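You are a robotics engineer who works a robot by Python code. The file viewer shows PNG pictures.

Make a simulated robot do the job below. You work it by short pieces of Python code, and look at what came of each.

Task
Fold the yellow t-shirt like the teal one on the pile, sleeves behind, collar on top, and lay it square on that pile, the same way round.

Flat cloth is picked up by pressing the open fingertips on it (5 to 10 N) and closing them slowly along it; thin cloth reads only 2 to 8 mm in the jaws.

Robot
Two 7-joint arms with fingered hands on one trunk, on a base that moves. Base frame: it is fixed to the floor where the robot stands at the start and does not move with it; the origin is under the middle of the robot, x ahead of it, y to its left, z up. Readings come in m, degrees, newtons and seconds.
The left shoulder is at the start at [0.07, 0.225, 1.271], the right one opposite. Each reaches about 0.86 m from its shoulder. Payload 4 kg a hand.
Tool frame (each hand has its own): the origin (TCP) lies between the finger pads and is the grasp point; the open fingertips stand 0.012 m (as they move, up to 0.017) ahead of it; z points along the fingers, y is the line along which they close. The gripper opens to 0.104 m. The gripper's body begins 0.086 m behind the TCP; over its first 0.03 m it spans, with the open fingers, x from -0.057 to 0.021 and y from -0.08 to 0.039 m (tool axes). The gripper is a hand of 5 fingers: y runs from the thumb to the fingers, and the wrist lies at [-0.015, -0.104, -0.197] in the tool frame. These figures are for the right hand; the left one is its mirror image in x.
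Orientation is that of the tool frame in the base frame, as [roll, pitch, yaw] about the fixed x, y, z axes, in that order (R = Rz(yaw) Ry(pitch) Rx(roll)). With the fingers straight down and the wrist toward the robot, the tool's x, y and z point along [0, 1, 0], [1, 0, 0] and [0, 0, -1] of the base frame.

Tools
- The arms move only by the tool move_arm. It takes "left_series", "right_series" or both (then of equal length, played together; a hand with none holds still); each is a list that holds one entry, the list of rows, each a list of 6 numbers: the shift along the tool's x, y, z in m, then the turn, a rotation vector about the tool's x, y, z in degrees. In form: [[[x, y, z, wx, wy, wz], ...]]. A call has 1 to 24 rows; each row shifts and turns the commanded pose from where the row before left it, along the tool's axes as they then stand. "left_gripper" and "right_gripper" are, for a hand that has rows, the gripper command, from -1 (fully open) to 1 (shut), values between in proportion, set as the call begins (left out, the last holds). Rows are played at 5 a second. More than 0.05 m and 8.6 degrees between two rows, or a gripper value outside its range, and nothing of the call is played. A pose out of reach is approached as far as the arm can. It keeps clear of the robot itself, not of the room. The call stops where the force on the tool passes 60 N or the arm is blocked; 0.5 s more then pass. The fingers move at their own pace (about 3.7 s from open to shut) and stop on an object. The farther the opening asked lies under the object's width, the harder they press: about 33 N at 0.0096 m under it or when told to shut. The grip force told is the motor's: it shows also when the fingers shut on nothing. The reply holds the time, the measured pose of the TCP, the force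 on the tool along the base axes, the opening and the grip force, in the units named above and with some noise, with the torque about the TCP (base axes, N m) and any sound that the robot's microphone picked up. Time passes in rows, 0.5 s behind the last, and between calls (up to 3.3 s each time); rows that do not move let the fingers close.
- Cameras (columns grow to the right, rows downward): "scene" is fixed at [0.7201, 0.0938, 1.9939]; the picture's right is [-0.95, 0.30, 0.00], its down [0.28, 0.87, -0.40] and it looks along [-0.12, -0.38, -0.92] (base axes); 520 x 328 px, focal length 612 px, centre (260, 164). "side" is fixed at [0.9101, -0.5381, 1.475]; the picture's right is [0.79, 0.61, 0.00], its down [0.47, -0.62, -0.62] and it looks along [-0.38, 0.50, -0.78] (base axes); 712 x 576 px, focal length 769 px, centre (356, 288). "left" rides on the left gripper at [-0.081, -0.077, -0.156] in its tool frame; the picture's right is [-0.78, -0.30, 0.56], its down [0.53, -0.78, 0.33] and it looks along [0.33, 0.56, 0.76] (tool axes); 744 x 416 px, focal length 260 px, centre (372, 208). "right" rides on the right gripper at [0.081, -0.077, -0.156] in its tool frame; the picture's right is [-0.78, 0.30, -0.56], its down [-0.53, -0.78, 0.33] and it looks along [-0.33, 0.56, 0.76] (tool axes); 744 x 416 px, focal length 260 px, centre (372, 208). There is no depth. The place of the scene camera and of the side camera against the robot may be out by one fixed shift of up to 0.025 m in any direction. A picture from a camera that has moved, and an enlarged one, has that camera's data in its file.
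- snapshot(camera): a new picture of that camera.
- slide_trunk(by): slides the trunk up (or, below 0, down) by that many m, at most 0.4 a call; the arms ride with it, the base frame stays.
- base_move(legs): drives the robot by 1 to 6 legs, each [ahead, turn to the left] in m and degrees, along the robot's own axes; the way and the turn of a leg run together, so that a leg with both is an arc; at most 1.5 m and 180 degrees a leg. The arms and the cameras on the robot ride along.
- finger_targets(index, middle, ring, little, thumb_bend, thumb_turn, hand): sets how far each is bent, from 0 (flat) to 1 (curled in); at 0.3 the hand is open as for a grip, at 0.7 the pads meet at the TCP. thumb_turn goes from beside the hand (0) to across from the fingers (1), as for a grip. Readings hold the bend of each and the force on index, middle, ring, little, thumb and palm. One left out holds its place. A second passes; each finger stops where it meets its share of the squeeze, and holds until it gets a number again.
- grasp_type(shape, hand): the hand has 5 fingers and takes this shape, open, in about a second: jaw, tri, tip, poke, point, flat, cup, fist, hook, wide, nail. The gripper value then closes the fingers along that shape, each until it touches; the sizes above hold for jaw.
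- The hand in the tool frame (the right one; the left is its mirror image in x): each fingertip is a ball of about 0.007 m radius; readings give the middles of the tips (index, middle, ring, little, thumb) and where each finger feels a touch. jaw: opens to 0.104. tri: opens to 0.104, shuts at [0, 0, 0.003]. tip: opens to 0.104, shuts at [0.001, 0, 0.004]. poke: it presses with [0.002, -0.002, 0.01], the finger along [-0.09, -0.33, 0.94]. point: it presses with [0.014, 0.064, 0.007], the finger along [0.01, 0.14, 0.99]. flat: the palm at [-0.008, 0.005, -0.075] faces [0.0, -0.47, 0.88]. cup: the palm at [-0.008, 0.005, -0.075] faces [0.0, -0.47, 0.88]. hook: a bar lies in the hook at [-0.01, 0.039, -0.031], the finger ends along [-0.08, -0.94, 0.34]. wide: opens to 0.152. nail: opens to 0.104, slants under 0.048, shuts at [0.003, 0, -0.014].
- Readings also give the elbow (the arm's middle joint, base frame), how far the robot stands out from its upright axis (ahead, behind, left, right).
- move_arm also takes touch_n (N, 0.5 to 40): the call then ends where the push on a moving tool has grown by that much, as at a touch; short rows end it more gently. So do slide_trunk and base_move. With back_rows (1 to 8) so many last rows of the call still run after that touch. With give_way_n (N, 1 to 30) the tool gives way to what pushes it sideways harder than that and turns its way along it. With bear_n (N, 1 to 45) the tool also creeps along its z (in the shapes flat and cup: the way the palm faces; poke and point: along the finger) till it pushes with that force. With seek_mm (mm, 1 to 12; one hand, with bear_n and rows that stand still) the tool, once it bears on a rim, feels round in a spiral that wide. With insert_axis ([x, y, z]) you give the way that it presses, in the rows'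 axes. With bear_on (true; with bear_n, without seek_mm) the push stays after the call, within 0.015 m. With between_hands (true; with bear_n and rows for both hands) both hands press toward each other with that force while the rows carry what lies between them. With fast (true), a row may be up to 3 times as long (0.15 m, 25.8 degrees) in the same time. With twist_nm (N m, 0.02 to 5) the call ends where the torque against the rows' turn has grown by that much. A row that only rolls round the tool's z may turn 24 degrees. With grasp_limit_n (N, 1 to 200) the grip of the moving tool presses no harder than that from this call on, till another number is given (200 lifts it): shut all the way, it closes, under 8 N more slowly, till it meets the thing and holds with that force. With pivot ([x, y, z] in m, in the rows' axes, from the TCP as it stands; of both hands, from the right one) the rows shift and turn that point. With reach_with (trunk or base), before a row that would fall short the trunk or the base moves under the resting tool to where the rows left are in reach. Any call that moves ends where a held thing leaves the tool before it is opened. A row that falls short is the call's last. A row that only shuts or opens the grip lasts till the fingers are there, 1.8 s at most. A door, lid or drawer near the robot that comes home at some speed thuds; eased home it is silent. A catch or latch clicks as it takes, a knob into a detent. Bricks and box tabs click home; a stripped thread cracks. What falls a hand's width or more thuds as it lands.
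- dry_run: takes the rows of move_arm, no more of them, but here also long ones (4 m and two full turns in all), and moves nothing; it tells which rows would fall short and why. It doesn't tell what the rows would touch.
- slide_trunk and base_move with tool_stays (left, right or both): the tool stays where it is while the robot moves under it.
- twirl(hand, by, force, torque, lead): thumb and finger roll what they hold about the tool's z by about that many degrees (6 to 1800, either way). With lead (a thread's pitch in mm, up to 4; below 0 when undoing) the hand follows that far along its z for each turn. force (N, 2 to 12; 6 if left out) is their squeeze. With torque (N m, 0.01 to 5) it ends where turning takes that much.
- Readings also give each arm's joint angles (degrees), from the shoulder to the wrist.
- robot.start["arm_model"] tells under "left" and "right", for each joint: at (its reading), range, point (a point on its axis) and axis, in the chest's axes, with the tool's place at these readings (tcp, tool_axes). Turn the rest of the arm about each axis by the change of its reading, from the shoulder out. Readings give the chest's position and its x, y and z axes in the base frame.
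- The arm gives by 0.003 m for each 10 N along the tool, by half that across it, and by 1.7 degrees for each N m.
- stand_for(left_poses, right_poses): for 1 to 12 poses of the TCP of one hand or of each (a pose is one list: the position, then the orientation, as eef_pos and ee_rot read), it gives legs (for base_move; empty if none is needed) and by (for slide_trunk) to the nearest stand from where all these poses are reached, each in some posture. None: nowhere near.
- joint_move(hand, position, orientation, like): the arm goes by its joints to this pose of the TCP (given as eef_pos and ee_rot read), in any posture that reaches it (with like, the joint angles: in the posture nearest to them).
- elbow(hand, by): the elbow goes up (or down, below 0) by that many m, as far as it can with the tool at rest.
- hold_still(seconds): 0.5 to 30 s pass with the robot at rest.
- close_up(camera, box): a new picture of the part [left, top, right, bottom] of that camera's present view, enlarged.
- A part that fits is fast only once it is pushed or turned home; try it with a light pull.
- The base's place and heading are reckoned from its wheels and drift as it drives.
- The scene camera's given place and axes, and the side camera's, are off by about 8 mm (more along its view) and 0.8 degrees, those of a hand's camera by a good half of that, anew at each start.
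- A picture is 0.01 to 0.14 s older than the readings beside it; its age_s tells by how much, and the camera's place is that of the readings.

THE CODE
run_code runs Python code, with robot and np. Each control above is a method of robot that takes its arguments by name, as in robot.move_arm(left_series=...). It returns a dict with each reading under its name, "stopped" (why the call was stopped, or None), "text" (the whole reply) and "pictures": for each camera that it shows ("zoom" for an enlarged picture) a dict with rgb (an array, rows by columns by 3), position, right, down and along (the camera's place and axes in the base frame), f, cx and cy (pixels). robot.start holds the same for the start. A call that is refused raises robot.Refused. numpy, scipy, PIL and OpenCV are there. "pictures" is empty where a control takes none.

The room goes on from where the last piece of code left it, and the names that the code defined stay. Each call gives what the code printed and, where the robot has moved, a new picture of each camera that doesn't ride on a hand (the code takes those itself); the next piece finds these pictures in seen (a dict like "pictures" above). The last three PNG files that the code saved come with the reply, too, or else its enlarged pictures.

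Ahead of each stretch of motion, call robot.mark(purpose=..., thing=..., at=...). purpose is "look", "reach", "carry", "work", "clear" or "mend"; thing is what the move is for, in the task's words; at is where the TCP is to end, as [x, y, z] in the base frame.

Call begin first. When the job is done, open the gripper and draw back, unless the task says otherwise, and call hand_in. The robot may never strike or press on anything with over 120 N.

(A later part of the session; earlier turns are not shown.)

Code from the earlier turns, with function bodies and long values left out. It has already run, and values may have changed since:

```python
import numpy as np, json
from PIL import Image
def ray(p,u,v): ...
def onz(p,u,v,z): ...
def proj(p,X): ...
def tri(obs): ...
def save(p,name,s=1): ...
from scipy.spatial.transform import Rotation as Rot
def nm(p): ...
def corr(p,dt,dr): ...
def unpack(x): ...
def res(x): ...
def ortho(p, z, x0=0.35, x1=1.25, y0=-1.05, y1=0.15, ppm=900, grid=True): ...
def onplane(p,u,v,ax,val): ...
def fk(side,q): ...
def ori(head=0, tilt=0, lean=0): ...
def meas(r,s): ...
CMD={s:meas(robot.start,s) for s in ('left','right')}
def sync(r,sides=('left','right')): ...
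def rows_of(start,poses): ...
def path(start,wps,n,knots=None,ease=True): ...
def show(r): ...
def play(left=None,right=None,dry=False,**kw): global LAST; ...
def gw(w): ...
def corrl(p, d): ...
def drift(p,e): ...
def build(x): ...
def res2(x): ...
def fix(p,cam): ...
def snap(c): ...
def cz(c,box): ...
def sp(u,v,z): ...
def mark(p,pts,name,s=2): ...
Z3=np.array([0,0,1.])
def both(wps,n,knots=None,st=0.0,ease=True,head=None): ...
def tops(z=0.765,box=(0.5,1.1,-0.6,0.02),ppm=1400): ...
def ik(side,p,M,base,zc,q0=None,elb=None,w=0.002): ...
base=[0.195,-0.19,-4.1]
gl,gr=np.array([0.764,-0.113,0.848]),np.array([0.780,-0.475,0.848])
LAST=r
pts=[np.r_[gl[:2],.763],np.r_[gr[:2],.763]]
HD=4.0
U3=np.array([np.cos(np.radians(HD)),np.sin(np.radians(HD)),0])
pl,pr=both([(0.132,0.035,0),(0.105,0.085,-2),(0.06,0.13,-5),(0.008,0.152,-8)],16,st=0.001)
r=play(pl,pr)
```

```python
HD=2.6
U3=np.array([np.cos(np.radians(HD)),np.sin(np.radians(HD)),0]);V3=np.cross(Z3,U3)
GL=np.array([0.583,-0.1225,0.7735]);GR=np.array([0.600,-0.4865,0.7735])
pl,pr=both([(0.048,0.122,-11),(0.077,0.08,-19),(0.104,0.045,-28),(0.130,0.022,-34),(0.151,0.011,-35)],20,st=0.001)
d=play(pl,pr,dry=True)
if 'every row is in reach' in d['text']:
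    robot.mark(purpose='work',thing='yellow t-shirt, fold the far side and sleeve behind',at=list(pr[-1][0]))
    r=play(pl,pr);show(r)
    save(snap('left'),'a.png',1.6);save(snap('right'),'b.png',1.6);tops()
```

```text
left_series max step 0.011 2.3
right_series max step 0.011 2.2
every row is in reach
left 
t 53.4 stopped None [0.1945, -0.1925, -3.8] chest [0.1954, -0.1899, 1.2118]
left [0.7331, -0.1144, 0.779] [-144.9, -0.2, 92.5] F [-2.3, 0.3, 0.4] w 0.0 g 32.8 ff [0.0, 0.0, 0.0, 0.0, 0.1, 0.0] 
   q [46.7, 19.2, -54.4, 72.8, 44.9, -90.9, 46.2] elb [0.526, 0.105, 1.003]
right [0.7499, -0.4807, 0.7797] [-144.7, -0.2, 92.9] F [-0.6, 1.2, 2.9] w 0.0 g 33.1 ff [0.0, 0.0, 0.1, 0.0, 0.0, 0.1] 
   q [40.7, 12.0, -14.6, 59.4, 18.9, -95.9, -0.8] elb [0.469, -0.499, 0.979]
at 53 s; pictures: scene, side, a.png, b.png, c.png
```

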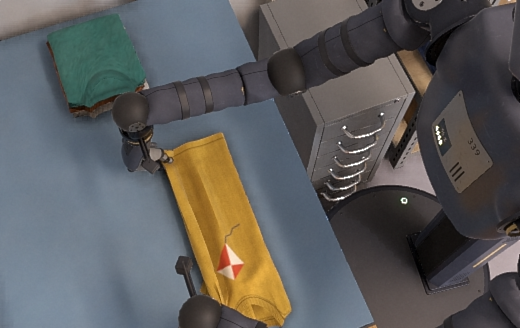

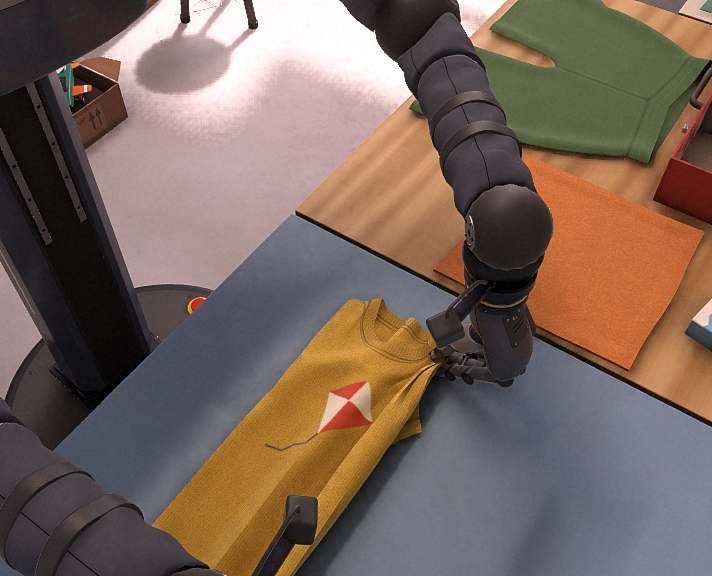

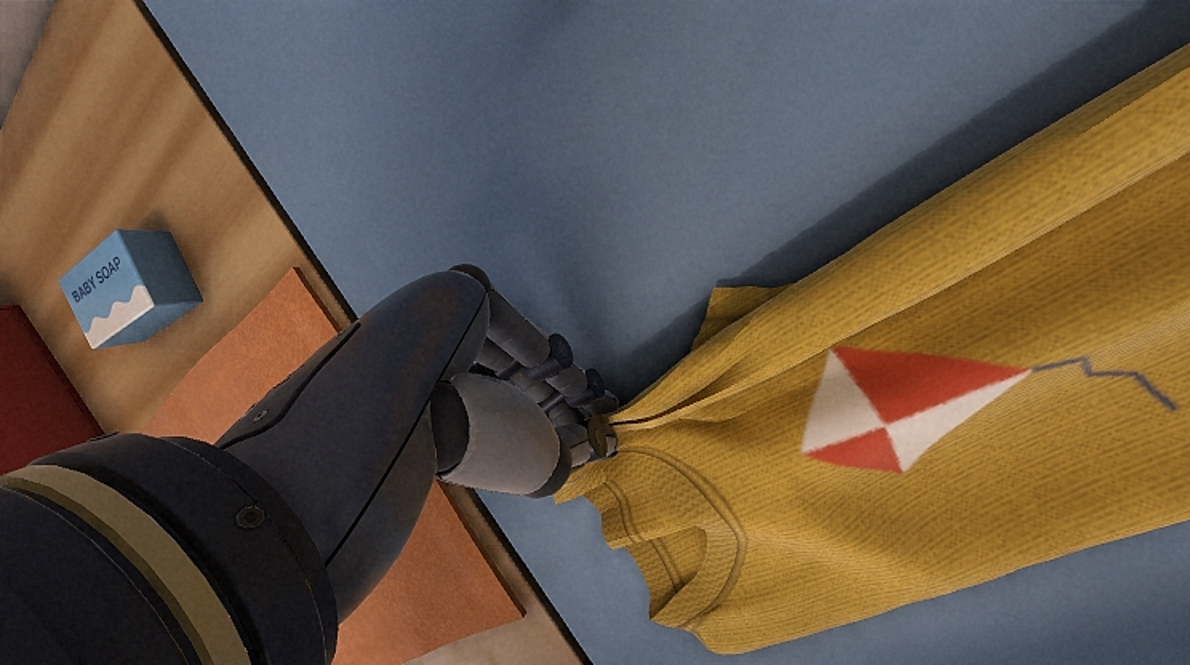

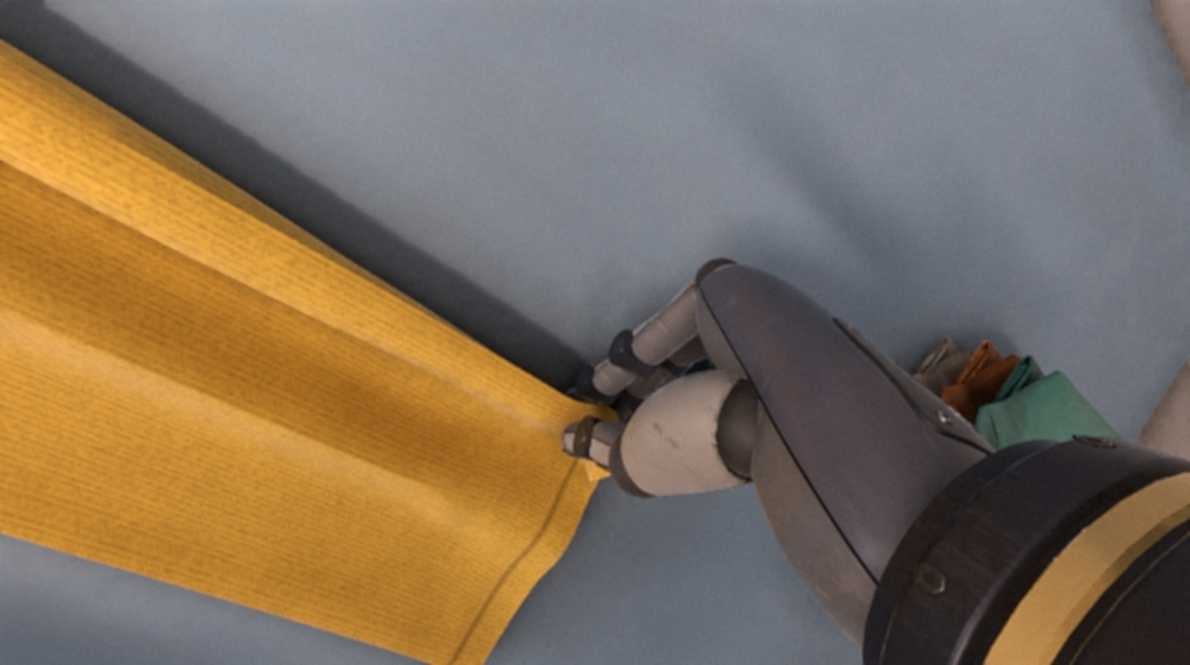

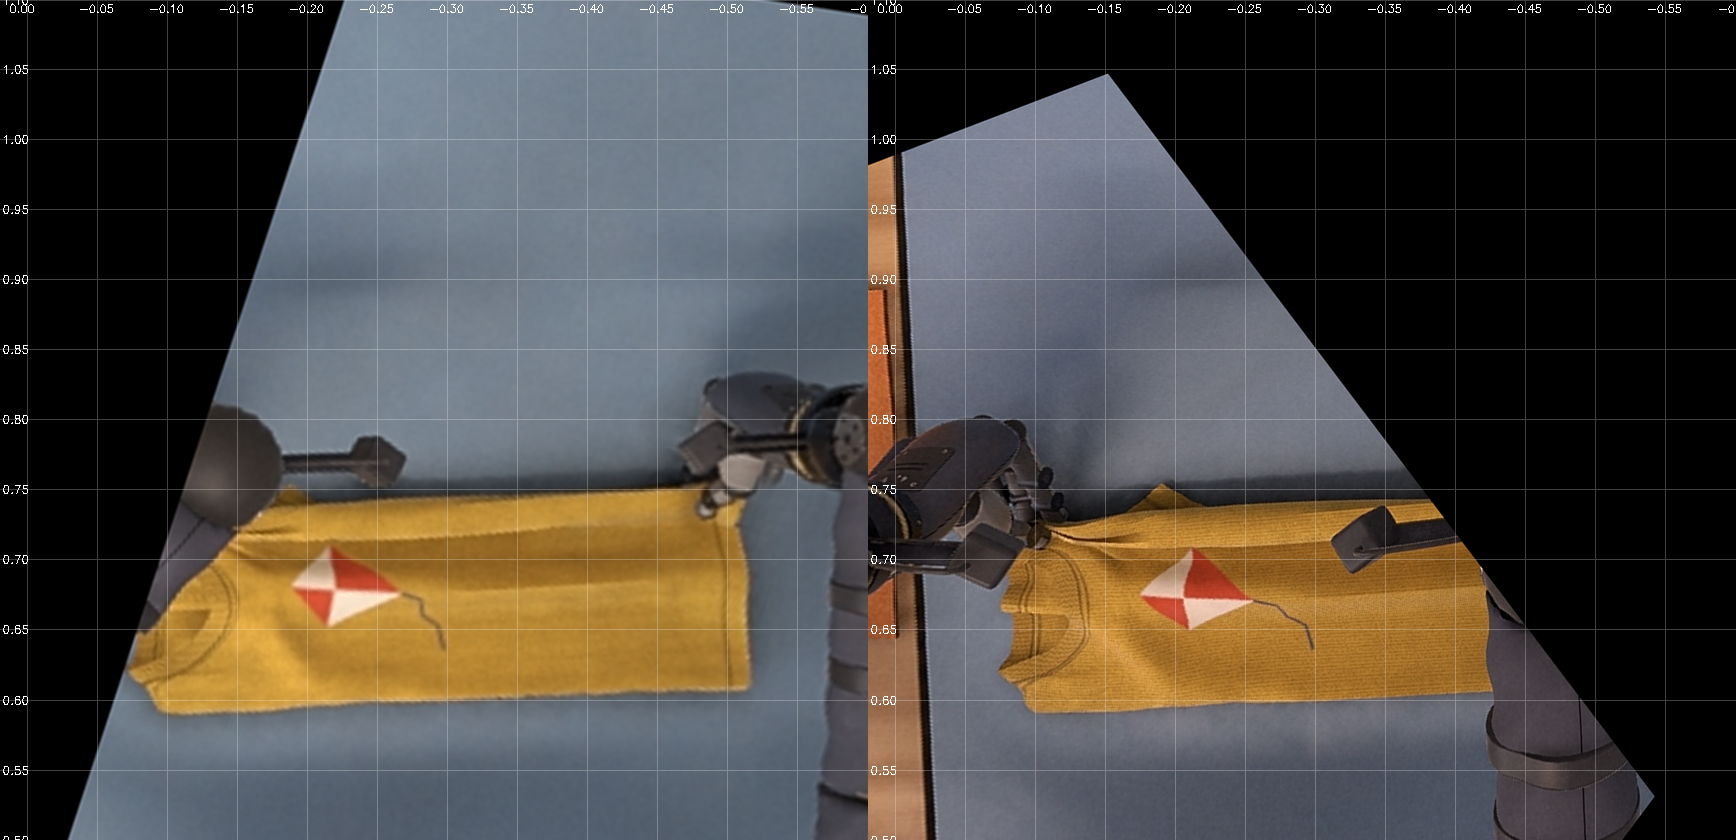

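```python
sync(LAST)
GL=CMD['left'][0]+0.012*U3;GR=CMD['right'][0]+0.006*U3
pl,pr=both([(0,0.005,-35)],3)
robot.mark(purpose='work',thing='yellow t-shirt, draw the front flat',at=list(pr[-1][0]))
r=play(pl,pr)
pl,pr=both([(0.004,0.012,-35),(0.014,0.016,-34),(0.040,0.027,-30),(0.035,0.085,-12)],13,knots=[0,2,5,9,13],ease=False)
d=play(pl,pr,dry=True)
robot.mark(purpose='clear',thing='yellow t-shirt',at=list(pr[-1][0]))
r=play(pl,pr,left_gripper=gw(0.04),right_gripper=gw(0.04));show(r)
save(snap('left'),'a.png',1.6);save(snap('right'),'b.png',1.6);tops()
```

```text
left_series max step 0.02 4.5
right_series max step 0.02 4.5
every row is in reach
left 
t 57.6 stopped None [0.1945, -0.1925, -3.8] chest [0.196, -0.19, 1.2122]
left [0.7811, -0.1121, 0.8634] [-167.6, 0.3, 92.6] F [-0.5, -2.4, -0.1] w 0.0402 g 0.1 ff [0.0, 0.0, 0.0, 0.0, 0.1, 0.0] 
   q [49.9, 25.9, -55.8, 91.3, 33.6, -88.1, 55.4] elb [0.53, 0.141, 1.025]
right [0.7915, -0.4797, 0.8644] [-168.1, 0.4, 92.3] F [0.9, -0.5, 1.0] w 0.0404 g 0.1 ff [0.0, 0.0, 0.0, 0.1, 0.1, 0.0] 
   q [35.7, 17.0, -13.3, 83.3, 21.1, -89.8, 4.6] elb [0.442, -0.526, 0.966]
at 58 s; pictures: scene, side, a.png, b.png, c.png
```

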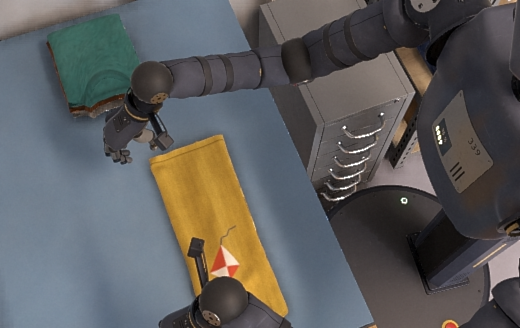

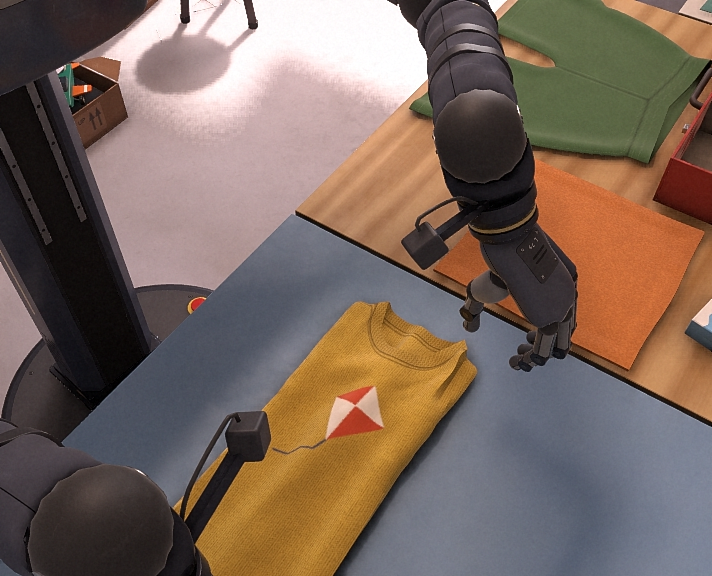

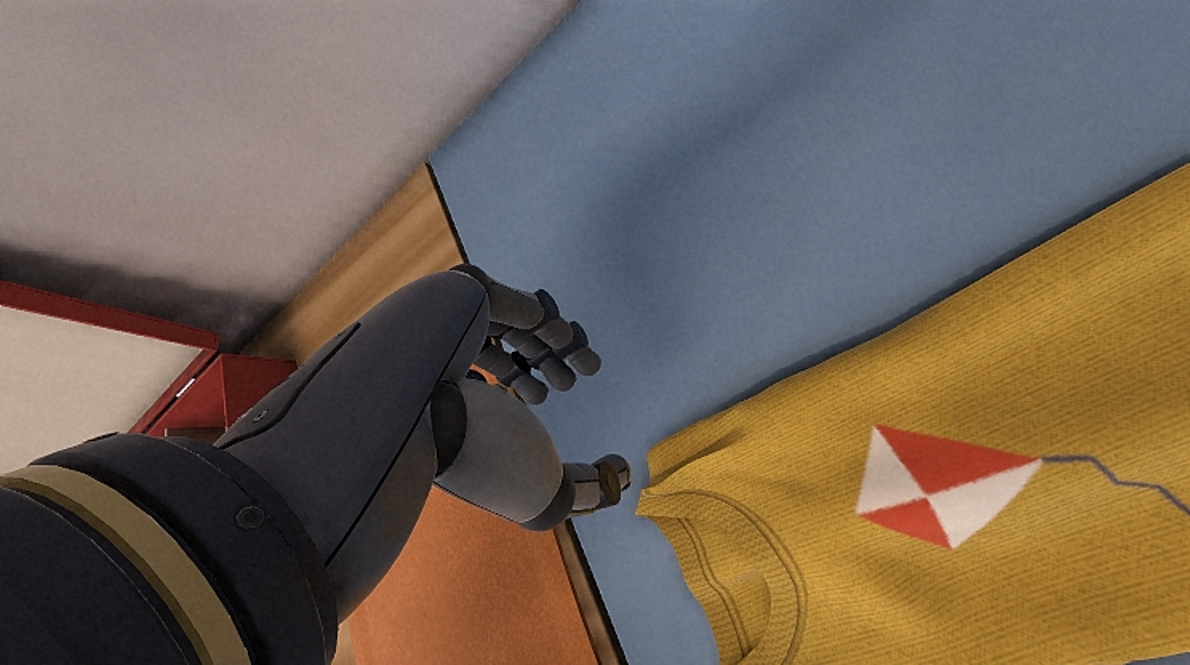

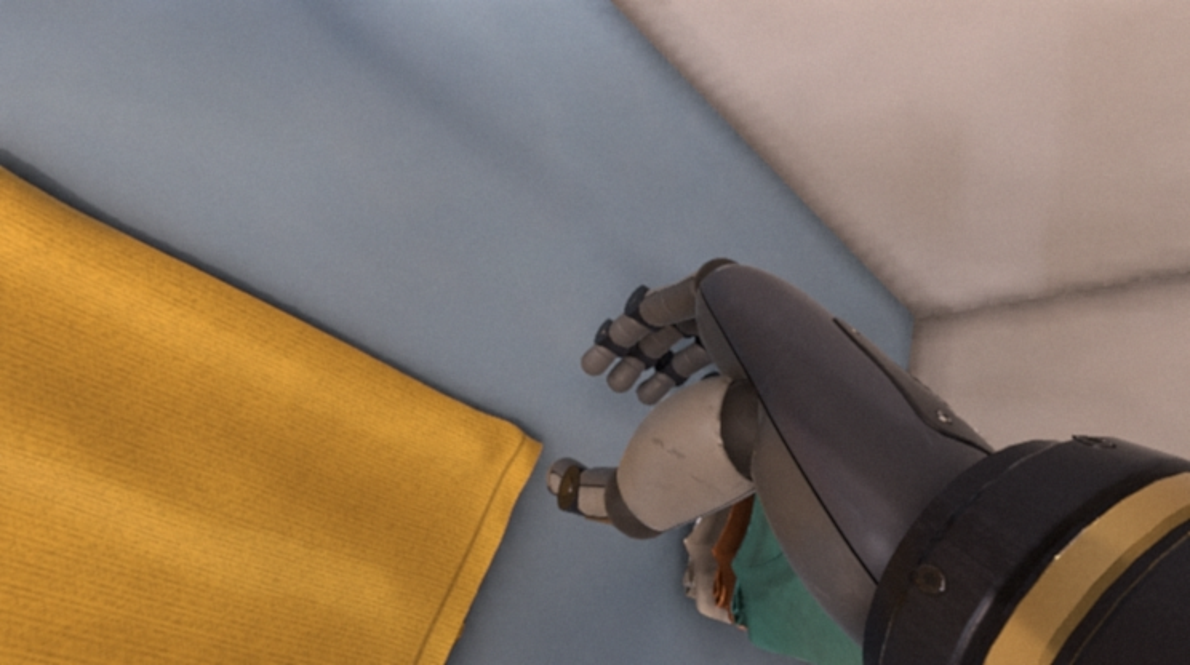

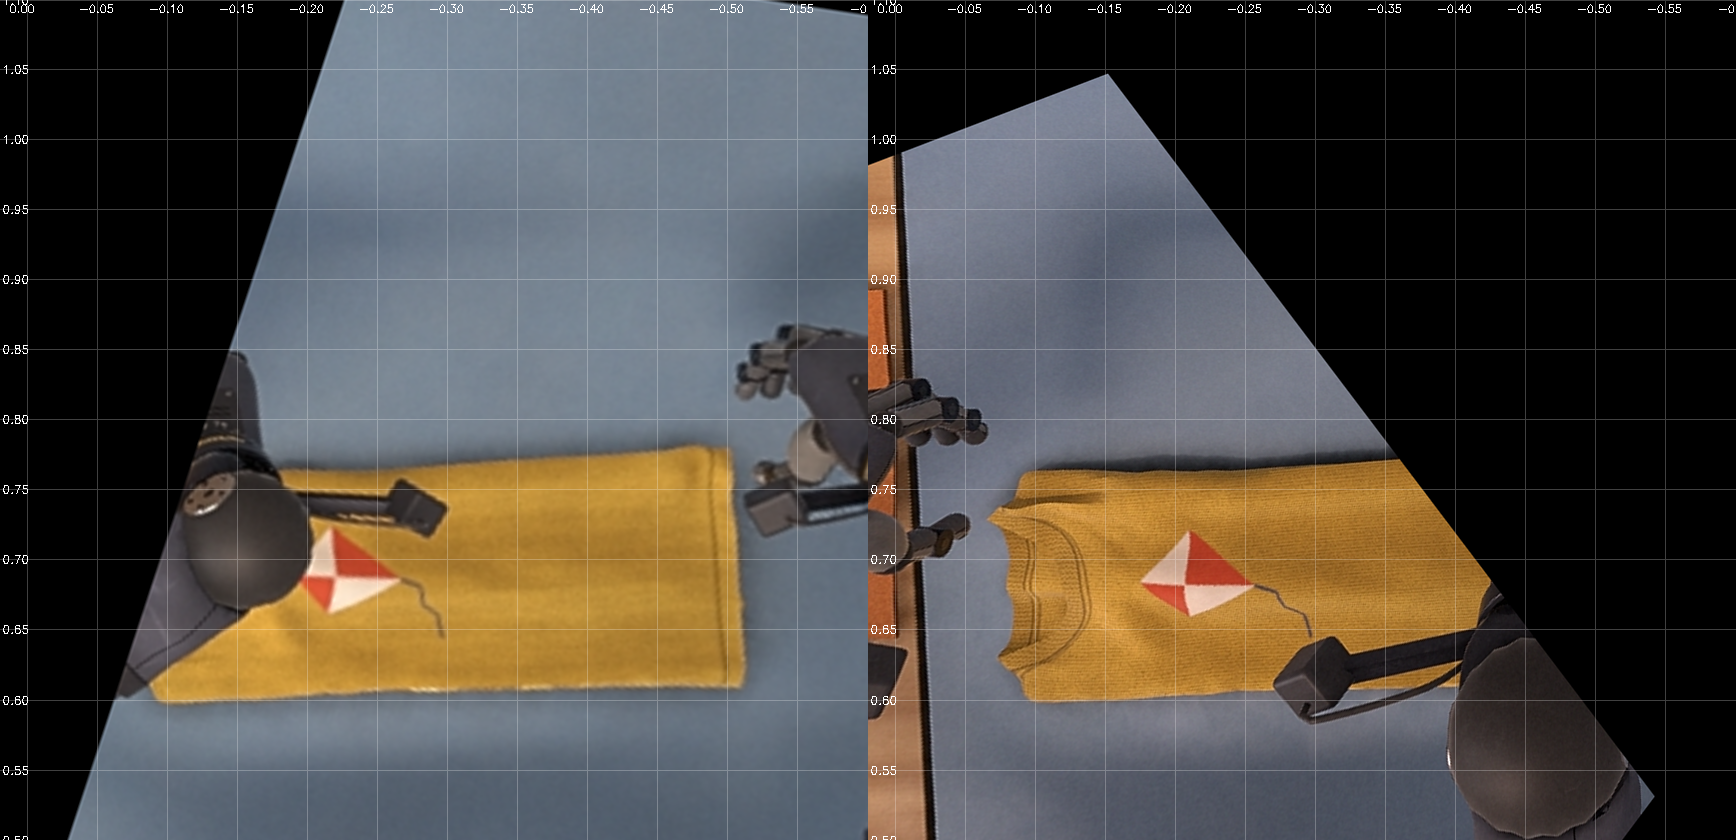

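```python
sync(LAST)
zr=cz('right',[410,300,530,416]);save(zr,'a.png',1.6)
zs=cz('scene',[30,0,170,130]);save(zs,'b.png',2)
Image.fromarray(ortho(zs,0.757,0.68,1.0,-0.98,-0.60,2400)).save('c.png')
for hd in (-45,-60,-75,-88,92):
    tgt=(np.array([0.688,-0.29,0.78]),ori(hd,0))
    pr=path(CMD['right'],[tgt],14)
    d=robot.dry_run(right_series=[rows_of(CMD['right'],pr)]);print('R',hd,d['text'].split('right fingertips')[0])
    q,e,el=ik('right',*tgt,base,1.212);print('    ',q.round(0),round(e,4),el.round(2))
```

```text
R -45 every row is in reach

     [ 17.  -2. -38.  94. -28. -99.  72.] 0.0 [ 0.36 -0.4   0.9 ]
R -60 every row is in reach

     [  18.   -7.  -36.   88.  -33. -105.   83.] 0.0 [ 0.37 -0.37  0.91]
R -75 every row is in reach

     [  21.  -12.  -33.   81.  -36. -111.   94.] 0.0 [ 0.39 -0.35  0.92]
R -88 every row is in reach

     [  22.  -19.  -25.   74.  -44. -113.  101.] 0.0 [ 0.39 -0.32  0.93]
R 92 every row is in reach

     [ 38.  24. -48.  80.  74. -74. -63.] 0.0 [ 0.44 -0.55  0.98]
at 58 s; pictures: scene, side, a.png, b.png, c.png
```

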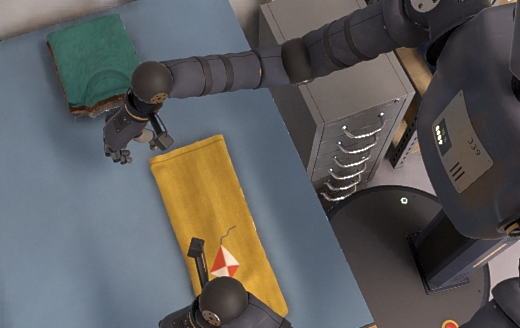

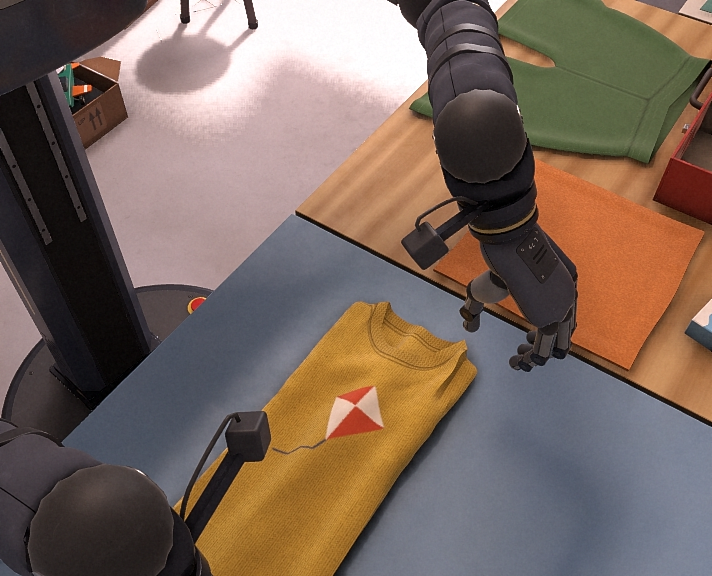

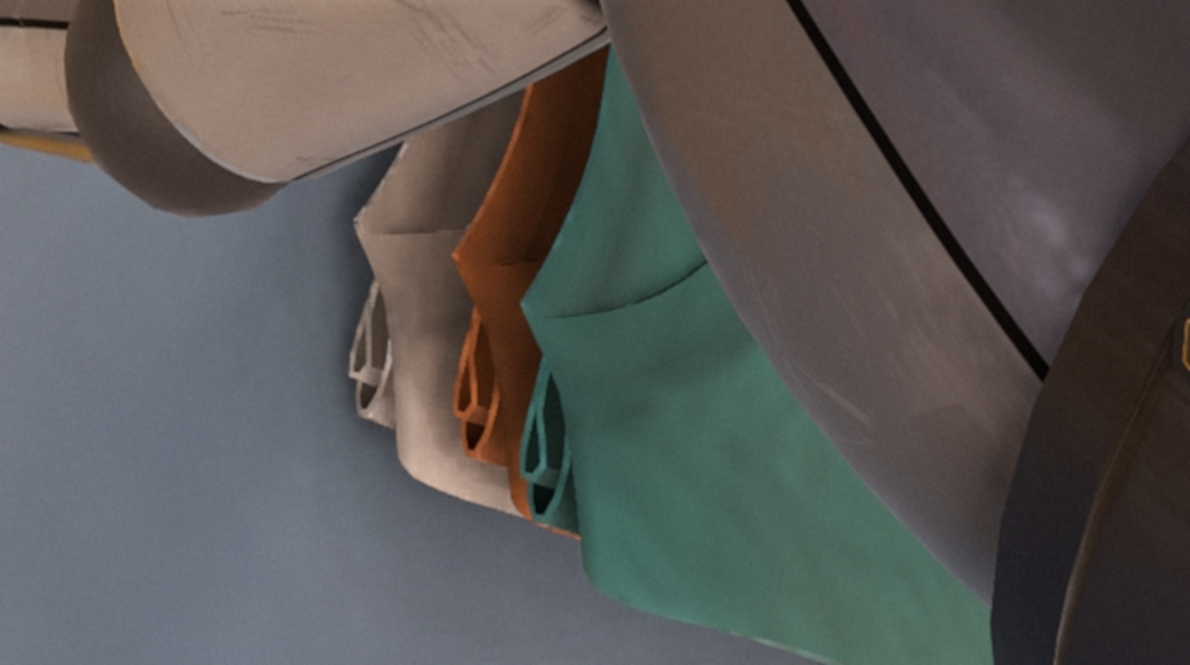

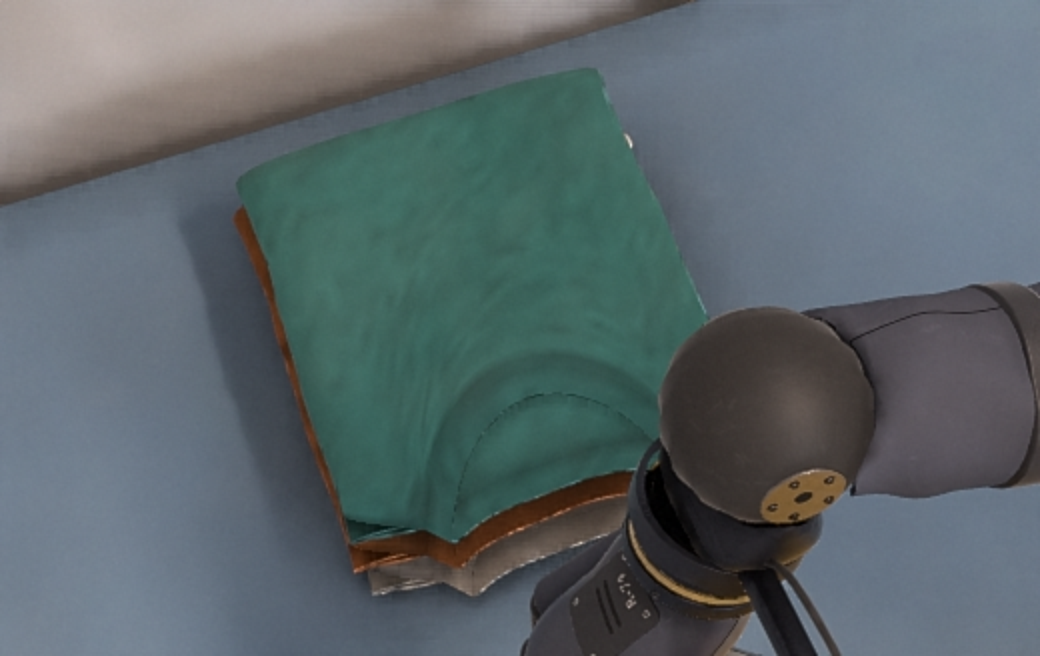

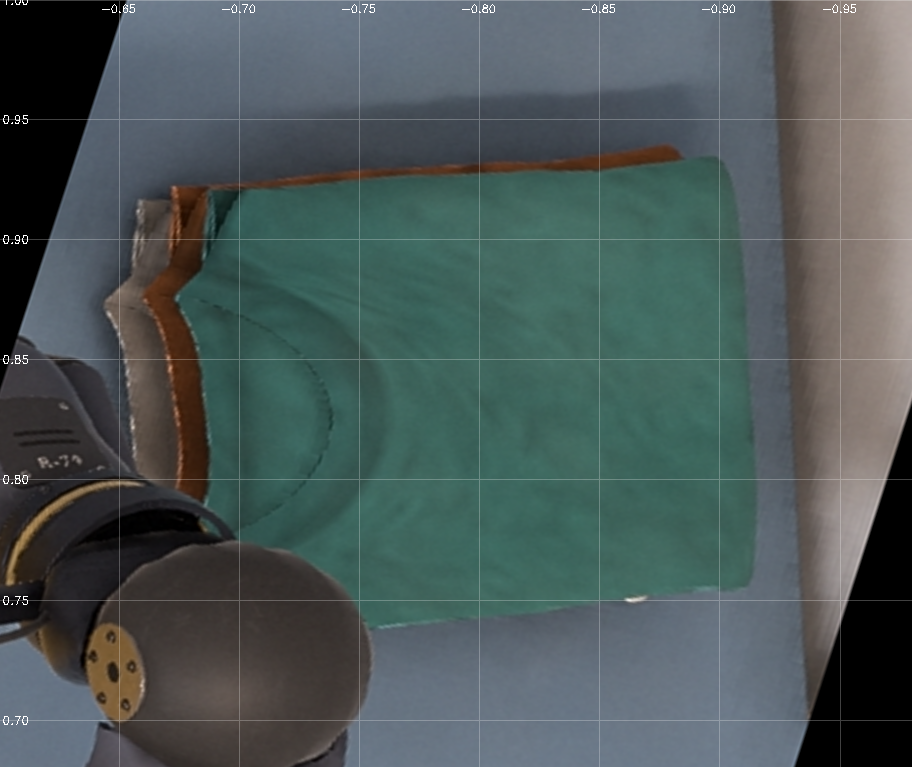

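```python
print('collar tip',tri([(zr,522/1.6,304/1.6),(zs,340,235)]))
print('beige tip',tri([(zr,355/1.6,219/1.6),(zs,344,264)]))
print('orange tip',tri([(zr,453/1.6,255/1.6),(zs,336,246)]))
print('shoulder',tri([(zr,590/1.6,582/1.6),(zs,367,190)]))
zp=dict(zs);zp['rgb']=np.array(Image.open('z1.png').convert('RGB'))
Image.fromarray(ortho(zp,0.808,0.68,0.98,-0.96,-0.60,2600)).save('c.png')
for psi in (10,20,30,40):
  for zc in (1.21,1.12):
    b=[0.195,-0.19,psi];out=[]
    for p,hd,t,ln in [((0.825,-0.66,1.02),-85,0,0),((0.838,-0.845,0.835),-85,0,0),((0.838,-0.845,0.835),-85,-10,-10),((0.838,-0.845,0.835),-75,-10,-10)]:
        M=Rot.from_euler('z',hd,degrees=True).as_matrix()@Rot.from_euler('x',ln,degrees=True).as_matrix()@ori(0,t)
        q,e,el=ik('right',np.array(p),M,b,zc,[30,10,-20,60,-20,-80,70]);out.append((list(q.round(0).astype(int)),round(e,3)))
    print(psi,zc,[(' '.join(map(str,a)),float(e)) for a,e in out])
print(ori(-85,0,10)[:,2],ori(-85,0,-10)[:,2])
```

```text
collar tip (array([ 0.77026817, -0.6470001 ,  0.80703065]), [array([-0.6,  5.9]), array([-1.7,  0.9])])
beige tip (array([ 0.77446492, -0.64752206,  0.75737164]), [array([-0.2,  2. ]), array([-0.7,  0.4])])
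orange tip (array([ 0.7759561 , -0.65404851,  0.78024776]), [array([-0.1,  1.3]), array([-0.4,  0.3])])
shoulder (array([ 0.73491748, -0.68736334,  0.80361975]), [array([-0. ,  0.2]), array([-0.1,  0.1])])
10 1.21 [('61 3 44 78 -67 -93 33', 0.0), ('59 43 -5 13 -9 -61 66', 0.0), ('65 42 16 7 -28 -64 57', 0.032), ('65 42 12 7 -22 -61 47', 0.024)]
10 1.12 [('74 2 46 75 -78 -94 28', 0.0), ('55 44 5 36 -12 -79 58', 0.0), ('76 44 7 7 -25 -74 53', 0.02), ('76 44 2 7 -17 -71 43', 0.013)]
20 1.21 [('62 9 57 86 -72 -87 25', 0.0), ('34 54 11 32 0 -69 64', 0.0), ('58 54 14 7 -16 -65 54', 0.021), ('57 55 10 7 -9 -62 44', 0.014)]
20 1.12 [('76 9 56 83 -83 -88 20', 0.0), ('35 55 20 45 -5 -82 56', 0.0), ('71 57 2 8 -14 -75 50', 0.01), ('70 58 -1 8 -7 -72 40', 0.003)]
30 1.21 [('64 18 67 90 -73 -83 17', 0.0), ('11 59 36 37 3 -69 61', 0.0), ('42 65 20 7 -3 -64 52', 0.017), ('41 66 16 7 3 -61 42', 0.01)]
30 1.12 [('78 19 63 88 -84 -84 13', 0.0), ('19 57 51 48 -13 -81 48', 0.0), ('59 70 6 8 -4 -74 47', 0.006), ('45 71 9 16 8 -75 39', 0.0)]
40 1.21 [('63 29 76 92 -72 -80 11', 0.0), ('-8 59 66 34 -1 -65 55', 0.0), ('8 72 40 7 12 -62 50', 0.02), ('6 73 39 7 18 -59 39', 0.013)]
40 1.12 [('79 32 68 89 -84 -81 7', 0.0), ('4 59 79 46 -18 -77 42', 0.0), ('17 80 34 8 13 -72 45', 0.008), ('10 80 39 9 17 -69 35', 0.002)]
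[ 0.17298739  0.01513444 -0.98480775] [-0.17298739 -0.01513444 -0.98480775]
at 58 s; pictures: c.png
```

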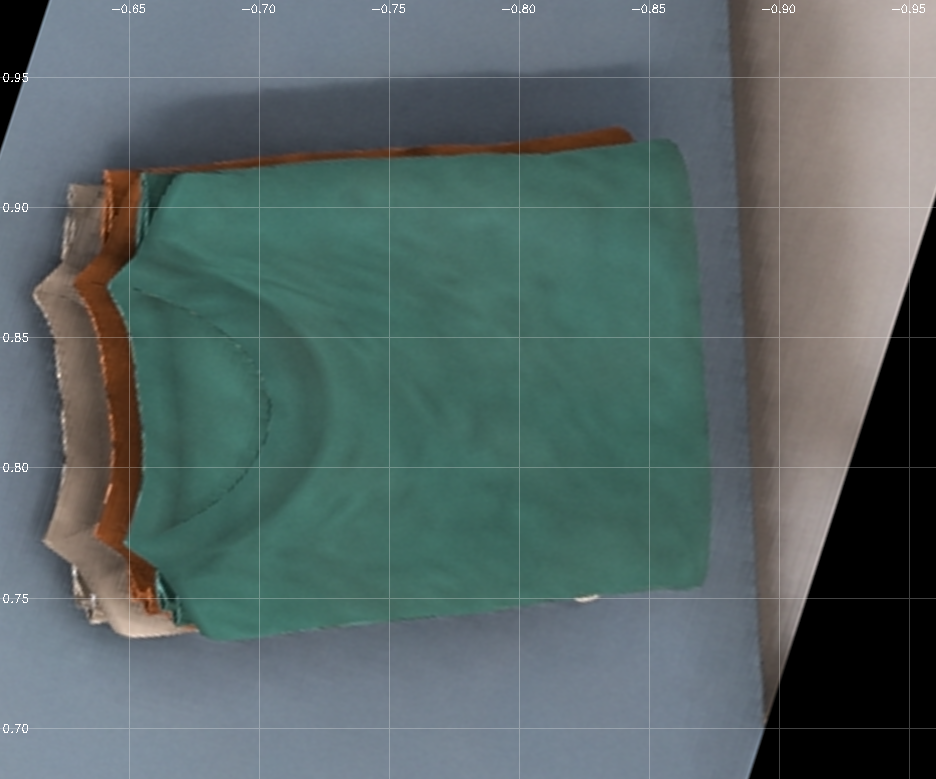

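```python
g=np.array([0.688,-0.295,0.805])
pr=path(CMD['right'],[(np.array([0.73,-0.37,0.85]),ori(-50,-3)),(g,ori(-88,1.0))],18)
pl=path(CMD['left'],[(np.array([0.68,-0.01,0.93]),ori(0,8)),(np.array([0.55,0.07,0.97]),ori(0,25))],12);pl+= [pl[-1]]*6
d=play(pl,pr,dry=True)
if 'every row is in reach' in d['text']:
    robot.mark(purpose='reach',thing='yellow t-shirt, middle of its length',at=list(g))
    r=play(pl,pr,right_gripper=gw(0.09));show(r);print(r['right_fingertips']);print(r['text'][-450:])
    mark(snap('right'),[np.r_[g[:2],0.77]],'b.png',1.6);save(snap('left'),'a.png',1.6);tops(0.77)
```

```text
left_series max step 0.032 4.2
right_series max step 0.015 6.4
left hand would fall short: row 8, 9, 10, 11, 12 (row 8: joint 4 at its end (1 is at the shoulder); short by 0.015 m and 2.0 degrees; the last pose is in reach with the trunk moved by 0.15 m; with reach_with the robot looks for a place from which the rows are in reach)
left
at 58 s; pictures: scene, side
```

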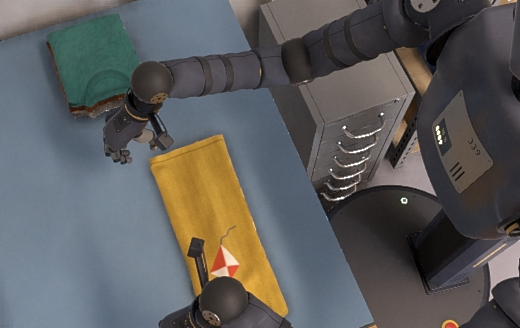

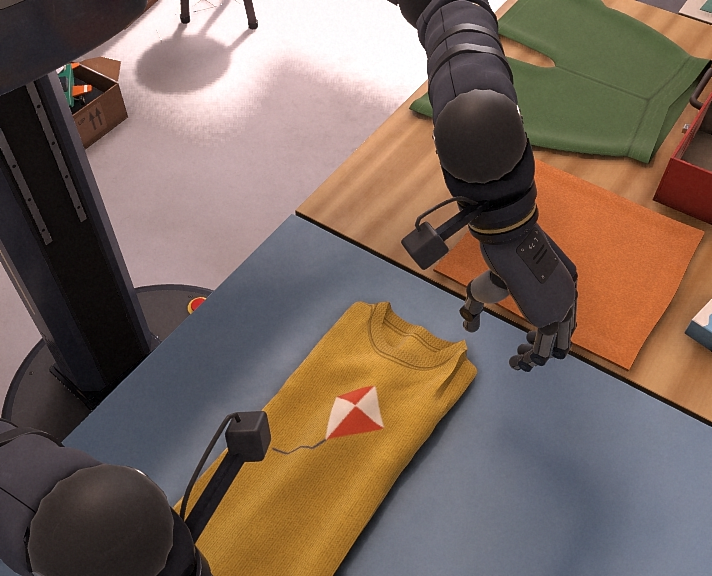

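```python
pl=path(CMD['left'],[(np.array([0.73,-0.02,0.93]),ori(0,6)),(np.array([0.67,0.05,0.97]),ori(0,20))],12);pl+= [pl[-1]]*6
d=play(pl,pr,dry=True)
if 'every row is in reach' in d['text']:
    robot.mark(purpose='reach',thing='yellow t-shirt, middle of its length',at=list(g))
    r=play(pl,pr,right_gripper=gw(0.09));show(r);print(r['right_fingertips']);print(r['text'][-450:])
    mark(snap('right'),[np.r_[g[:2],0.77]],'b.png',1.6);save(snap('left'),'a.png',1.6);tops(0.77)
```

```text
left_series max step 0.023 3.5
right_series max step 0.015 6.4
every row is in reach
left 
t 64.0 stopped None [0.1945, -0.1925, -3.8] chest [0.1953, -0.1896, 1.2119]
left [0.6691, 0.0496, 0.9708] [159.9, -0.2, 90.3] F [1.5, -1.1, 0.1] w 0.0402 g 0.0 ff [0.1, 0.0, 0.0, 0.1, 0.0, 0.0] 
   q [25.6, 74.6, -45.0, 142.9, 12.3, -70.5, 76.2] elb [0.36, 0.339, 1.127]
right [0.687, -0.2943, 0.8067] [179.3, -0.1, 2.0] F [0.8, 0.1, 3.0] w 0.092 g 0.0 ff [0.0, 0.0, 0.1, 0.0, 0.0, 0.0] 
   q [73.6, 6.2, -105.9, 78.1, 64.4, -105.6, 161.0] elb [0.562, -0.458, 1.114]
[[0.0062, 0.0524, 0.0037], [-0.0114, 0.0526, 0.0042], [-0.0282, 0.0516, 0.0007], [-0.0411, 0.0512, -0.0152], [0.0, -0.053, 0.004]]
5.6, 161.0]
right_elbow: [0.562, -0.458, 1.114]
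left joints allow a turn about the tool's z of: [50.0, -40.0]
right joints allow a turn about the tool's z of: [20.0, -150.0]
trunk travel left (down, up): [-0.707, 0.233]
robot x, y, heading: [0.1945, -0.1925, -3.8]
stands out: [0.53, 0.27, 0.61, 0.31]
chest position: [0.1953, -0.1896, 1.2119]
chest axes: [[0.9974, -0.0722, -0.0002], [0.0722, 0.9974, -0.0002], [0.0002, 0.0002, 1.0]]
stops so far: 1
at 64 s; pictures: scene, side, b.png, a.png, c.png
```

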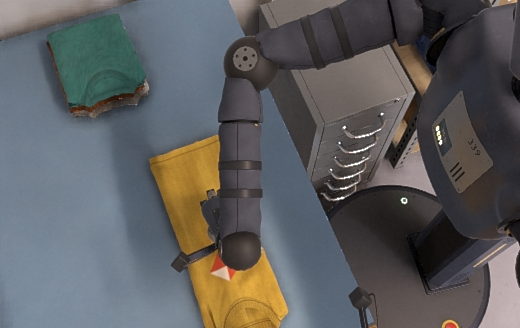

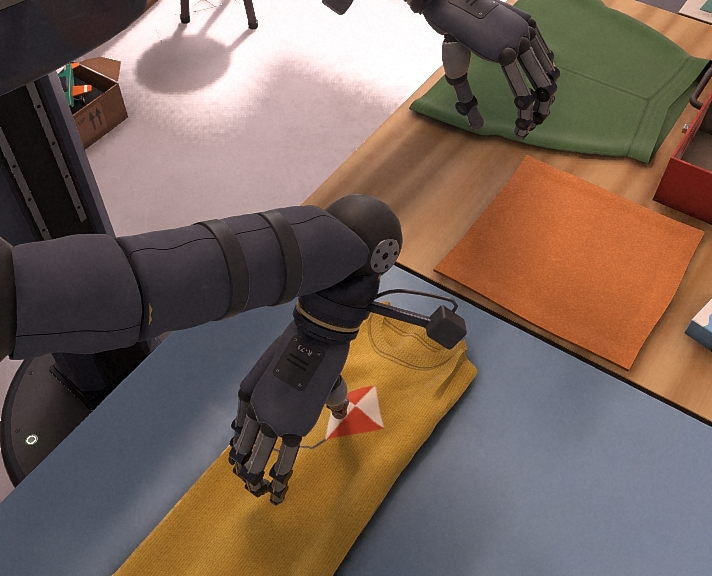

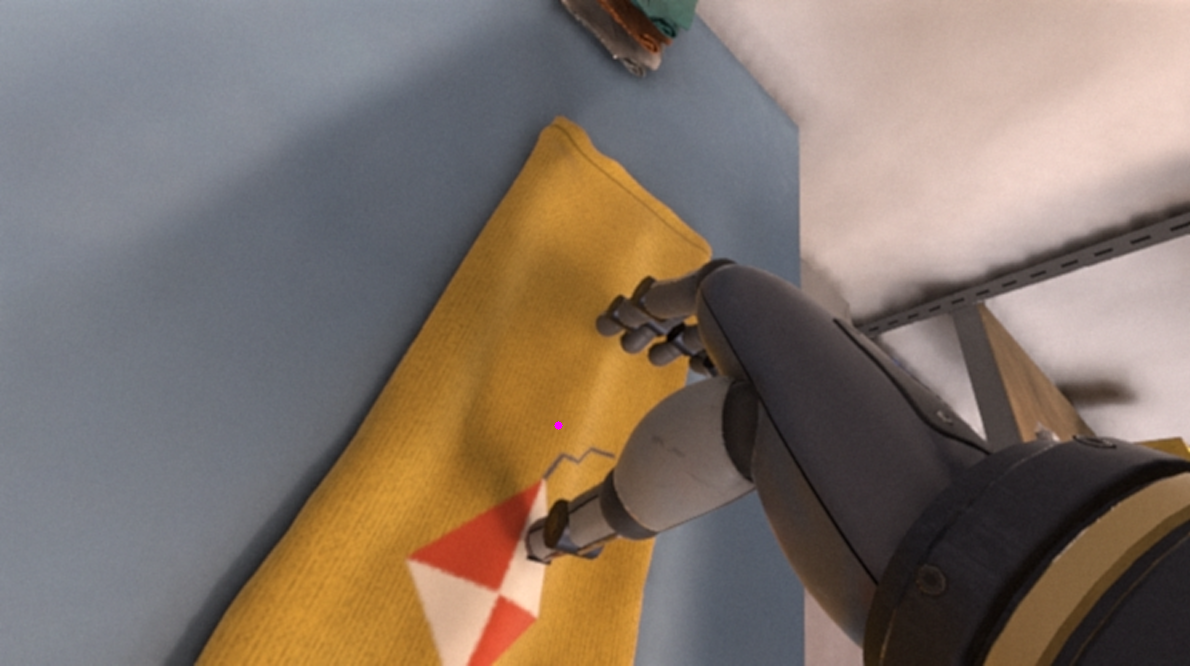

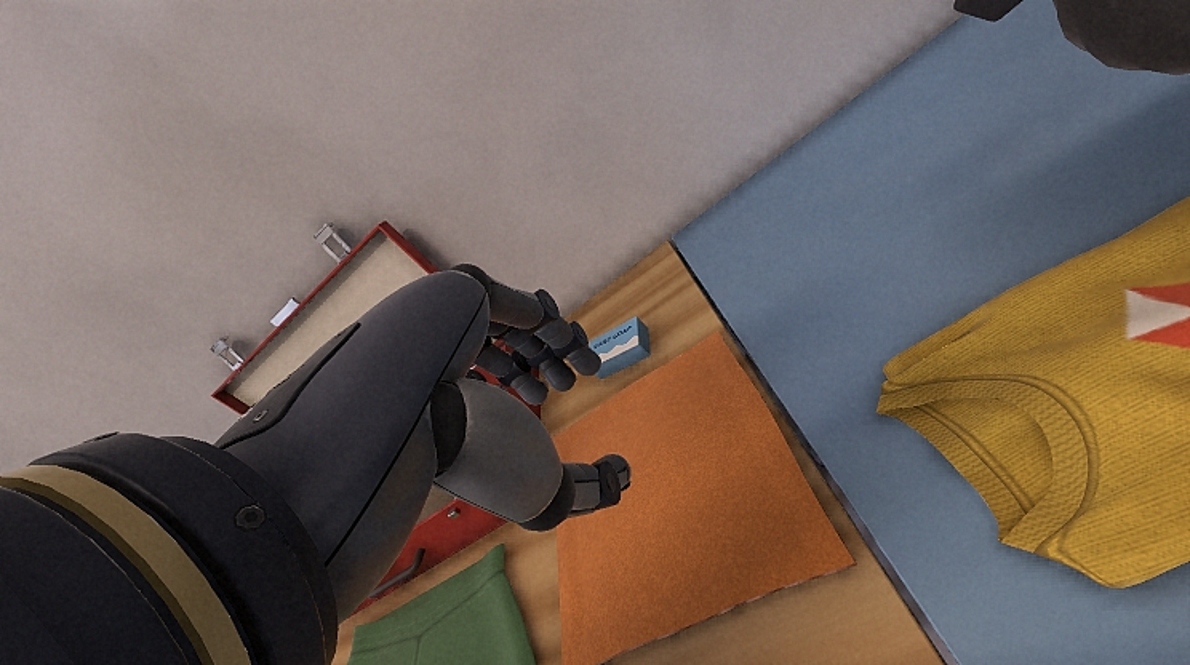

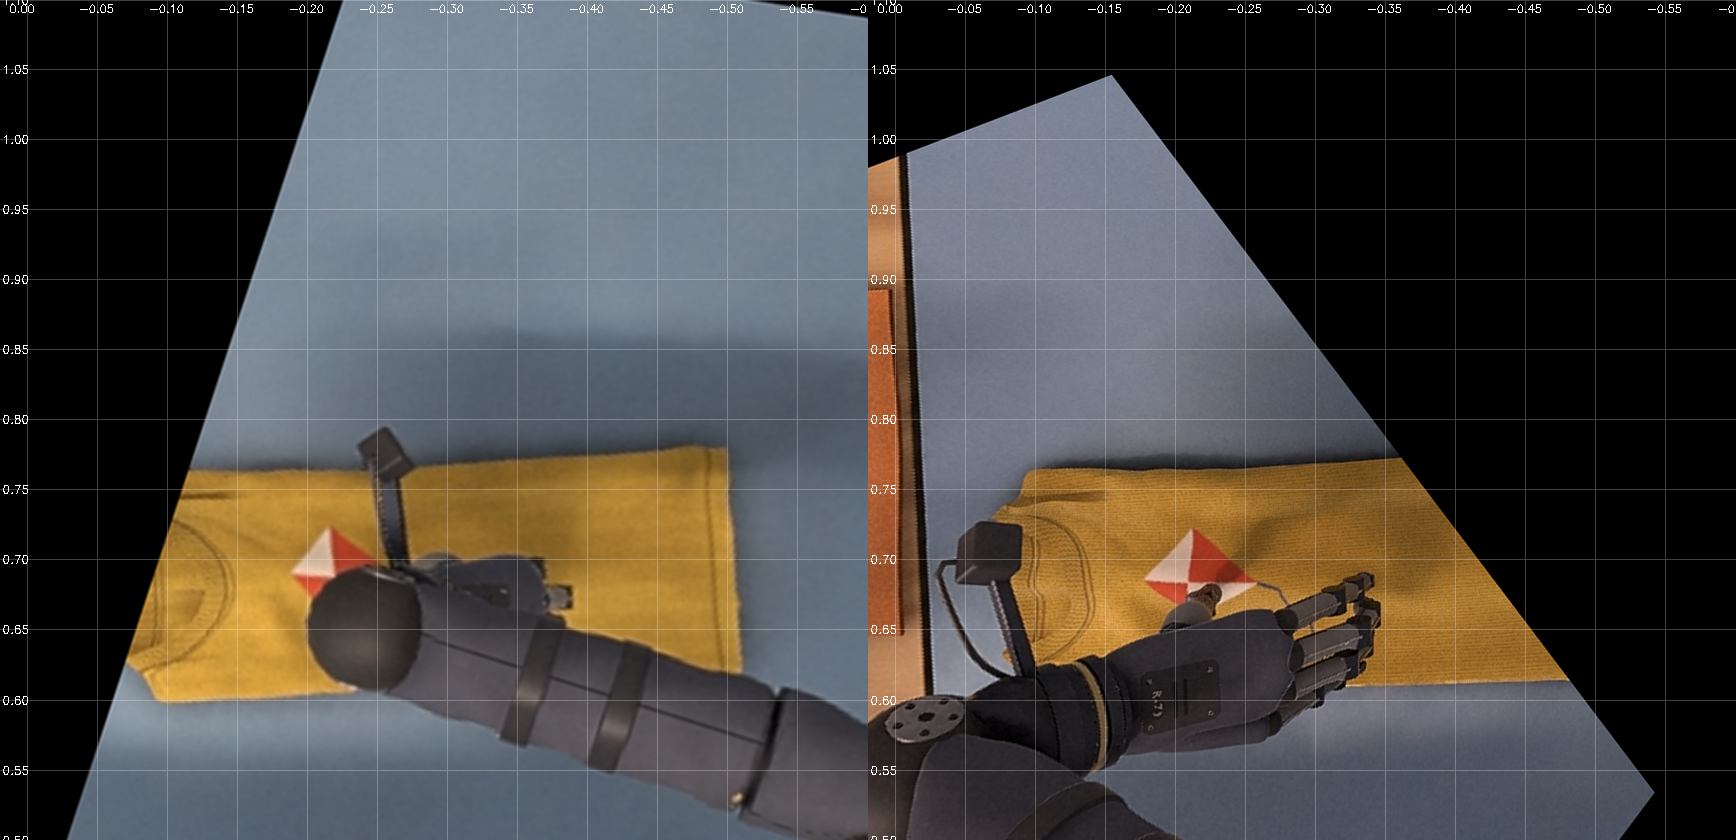

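```python
sync(LAST,['right'])
g=np.array([0.688,-0.295,0.778])
test=path(CMD['right'],[(g,ori(-88,-0.5))],2)
test+=path(test[-1],[(g+[0,0,0.06],ori(-88,0)),(g+[0,-0.02,0.16],ori(-88,0)),(g+[0.02,-0.12,0.24],ori(-87,0)),(np.array([0.76,-0.54,1.03]),ori(-85,0))],20)
d=play(None,test,dry=True)
if 'every row is in reach' in d['text']:
    pr=test[:2];pr=path(CMD['right'],[test[1]],4)
    robot.mark(purpose='reach',thing='yellow t-shirt, middle of its length',at=list(g))
    r=play(None,pr+[pr[-1]]*5,bear_n=9);show(r);print(r['right_fingertips'])
    save(snap('right'),'b.png',1.6)
```

```text
right_series max step 0.03 0.6
every row is in reach
right 
t 66.3 stopped None [0.1945, -0.1925, -3.8] chest [0.1951, -0.1896, 1.2119]
left [0.669, 0.0496, 0.9709] [159.9, -0.2, 90.3] F [1.3, -1.1, 0.3] w 0.0402 g 0.0 ff [0.1, 0.0, 0.1, 0.0, 0.0, 0.1] 
   q [25.6, 74.6, -45.0, 142.9, 12.3, -70.5, 76.2] elb [0.36, 0.339, 1.127]
right [0.6881, -0.2946, 0.7792] [-179.6, 0.0, 2.1] F [0.6, 0.9, 3.2] w 0.0908 g 0.1 ff [0.1, 0.1, 0.0, 0.1, 0.0, 0.0] 
   q [70.9, 5.7, -106.6, 74.9, 62.4, -102.3, 159.8] elb [0.557, -0.455, 1.098]
[[0.0062, 0.0524, 0.0037], [-0.0114, 0.0526, 0.0042], [-0.0282, 0.0516, 0.0007], [-0.0411, 0.0512, -0.0152], [0.0, -0.053, 0.004]]
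at 66 s; pictures: scene, side, b.png
```

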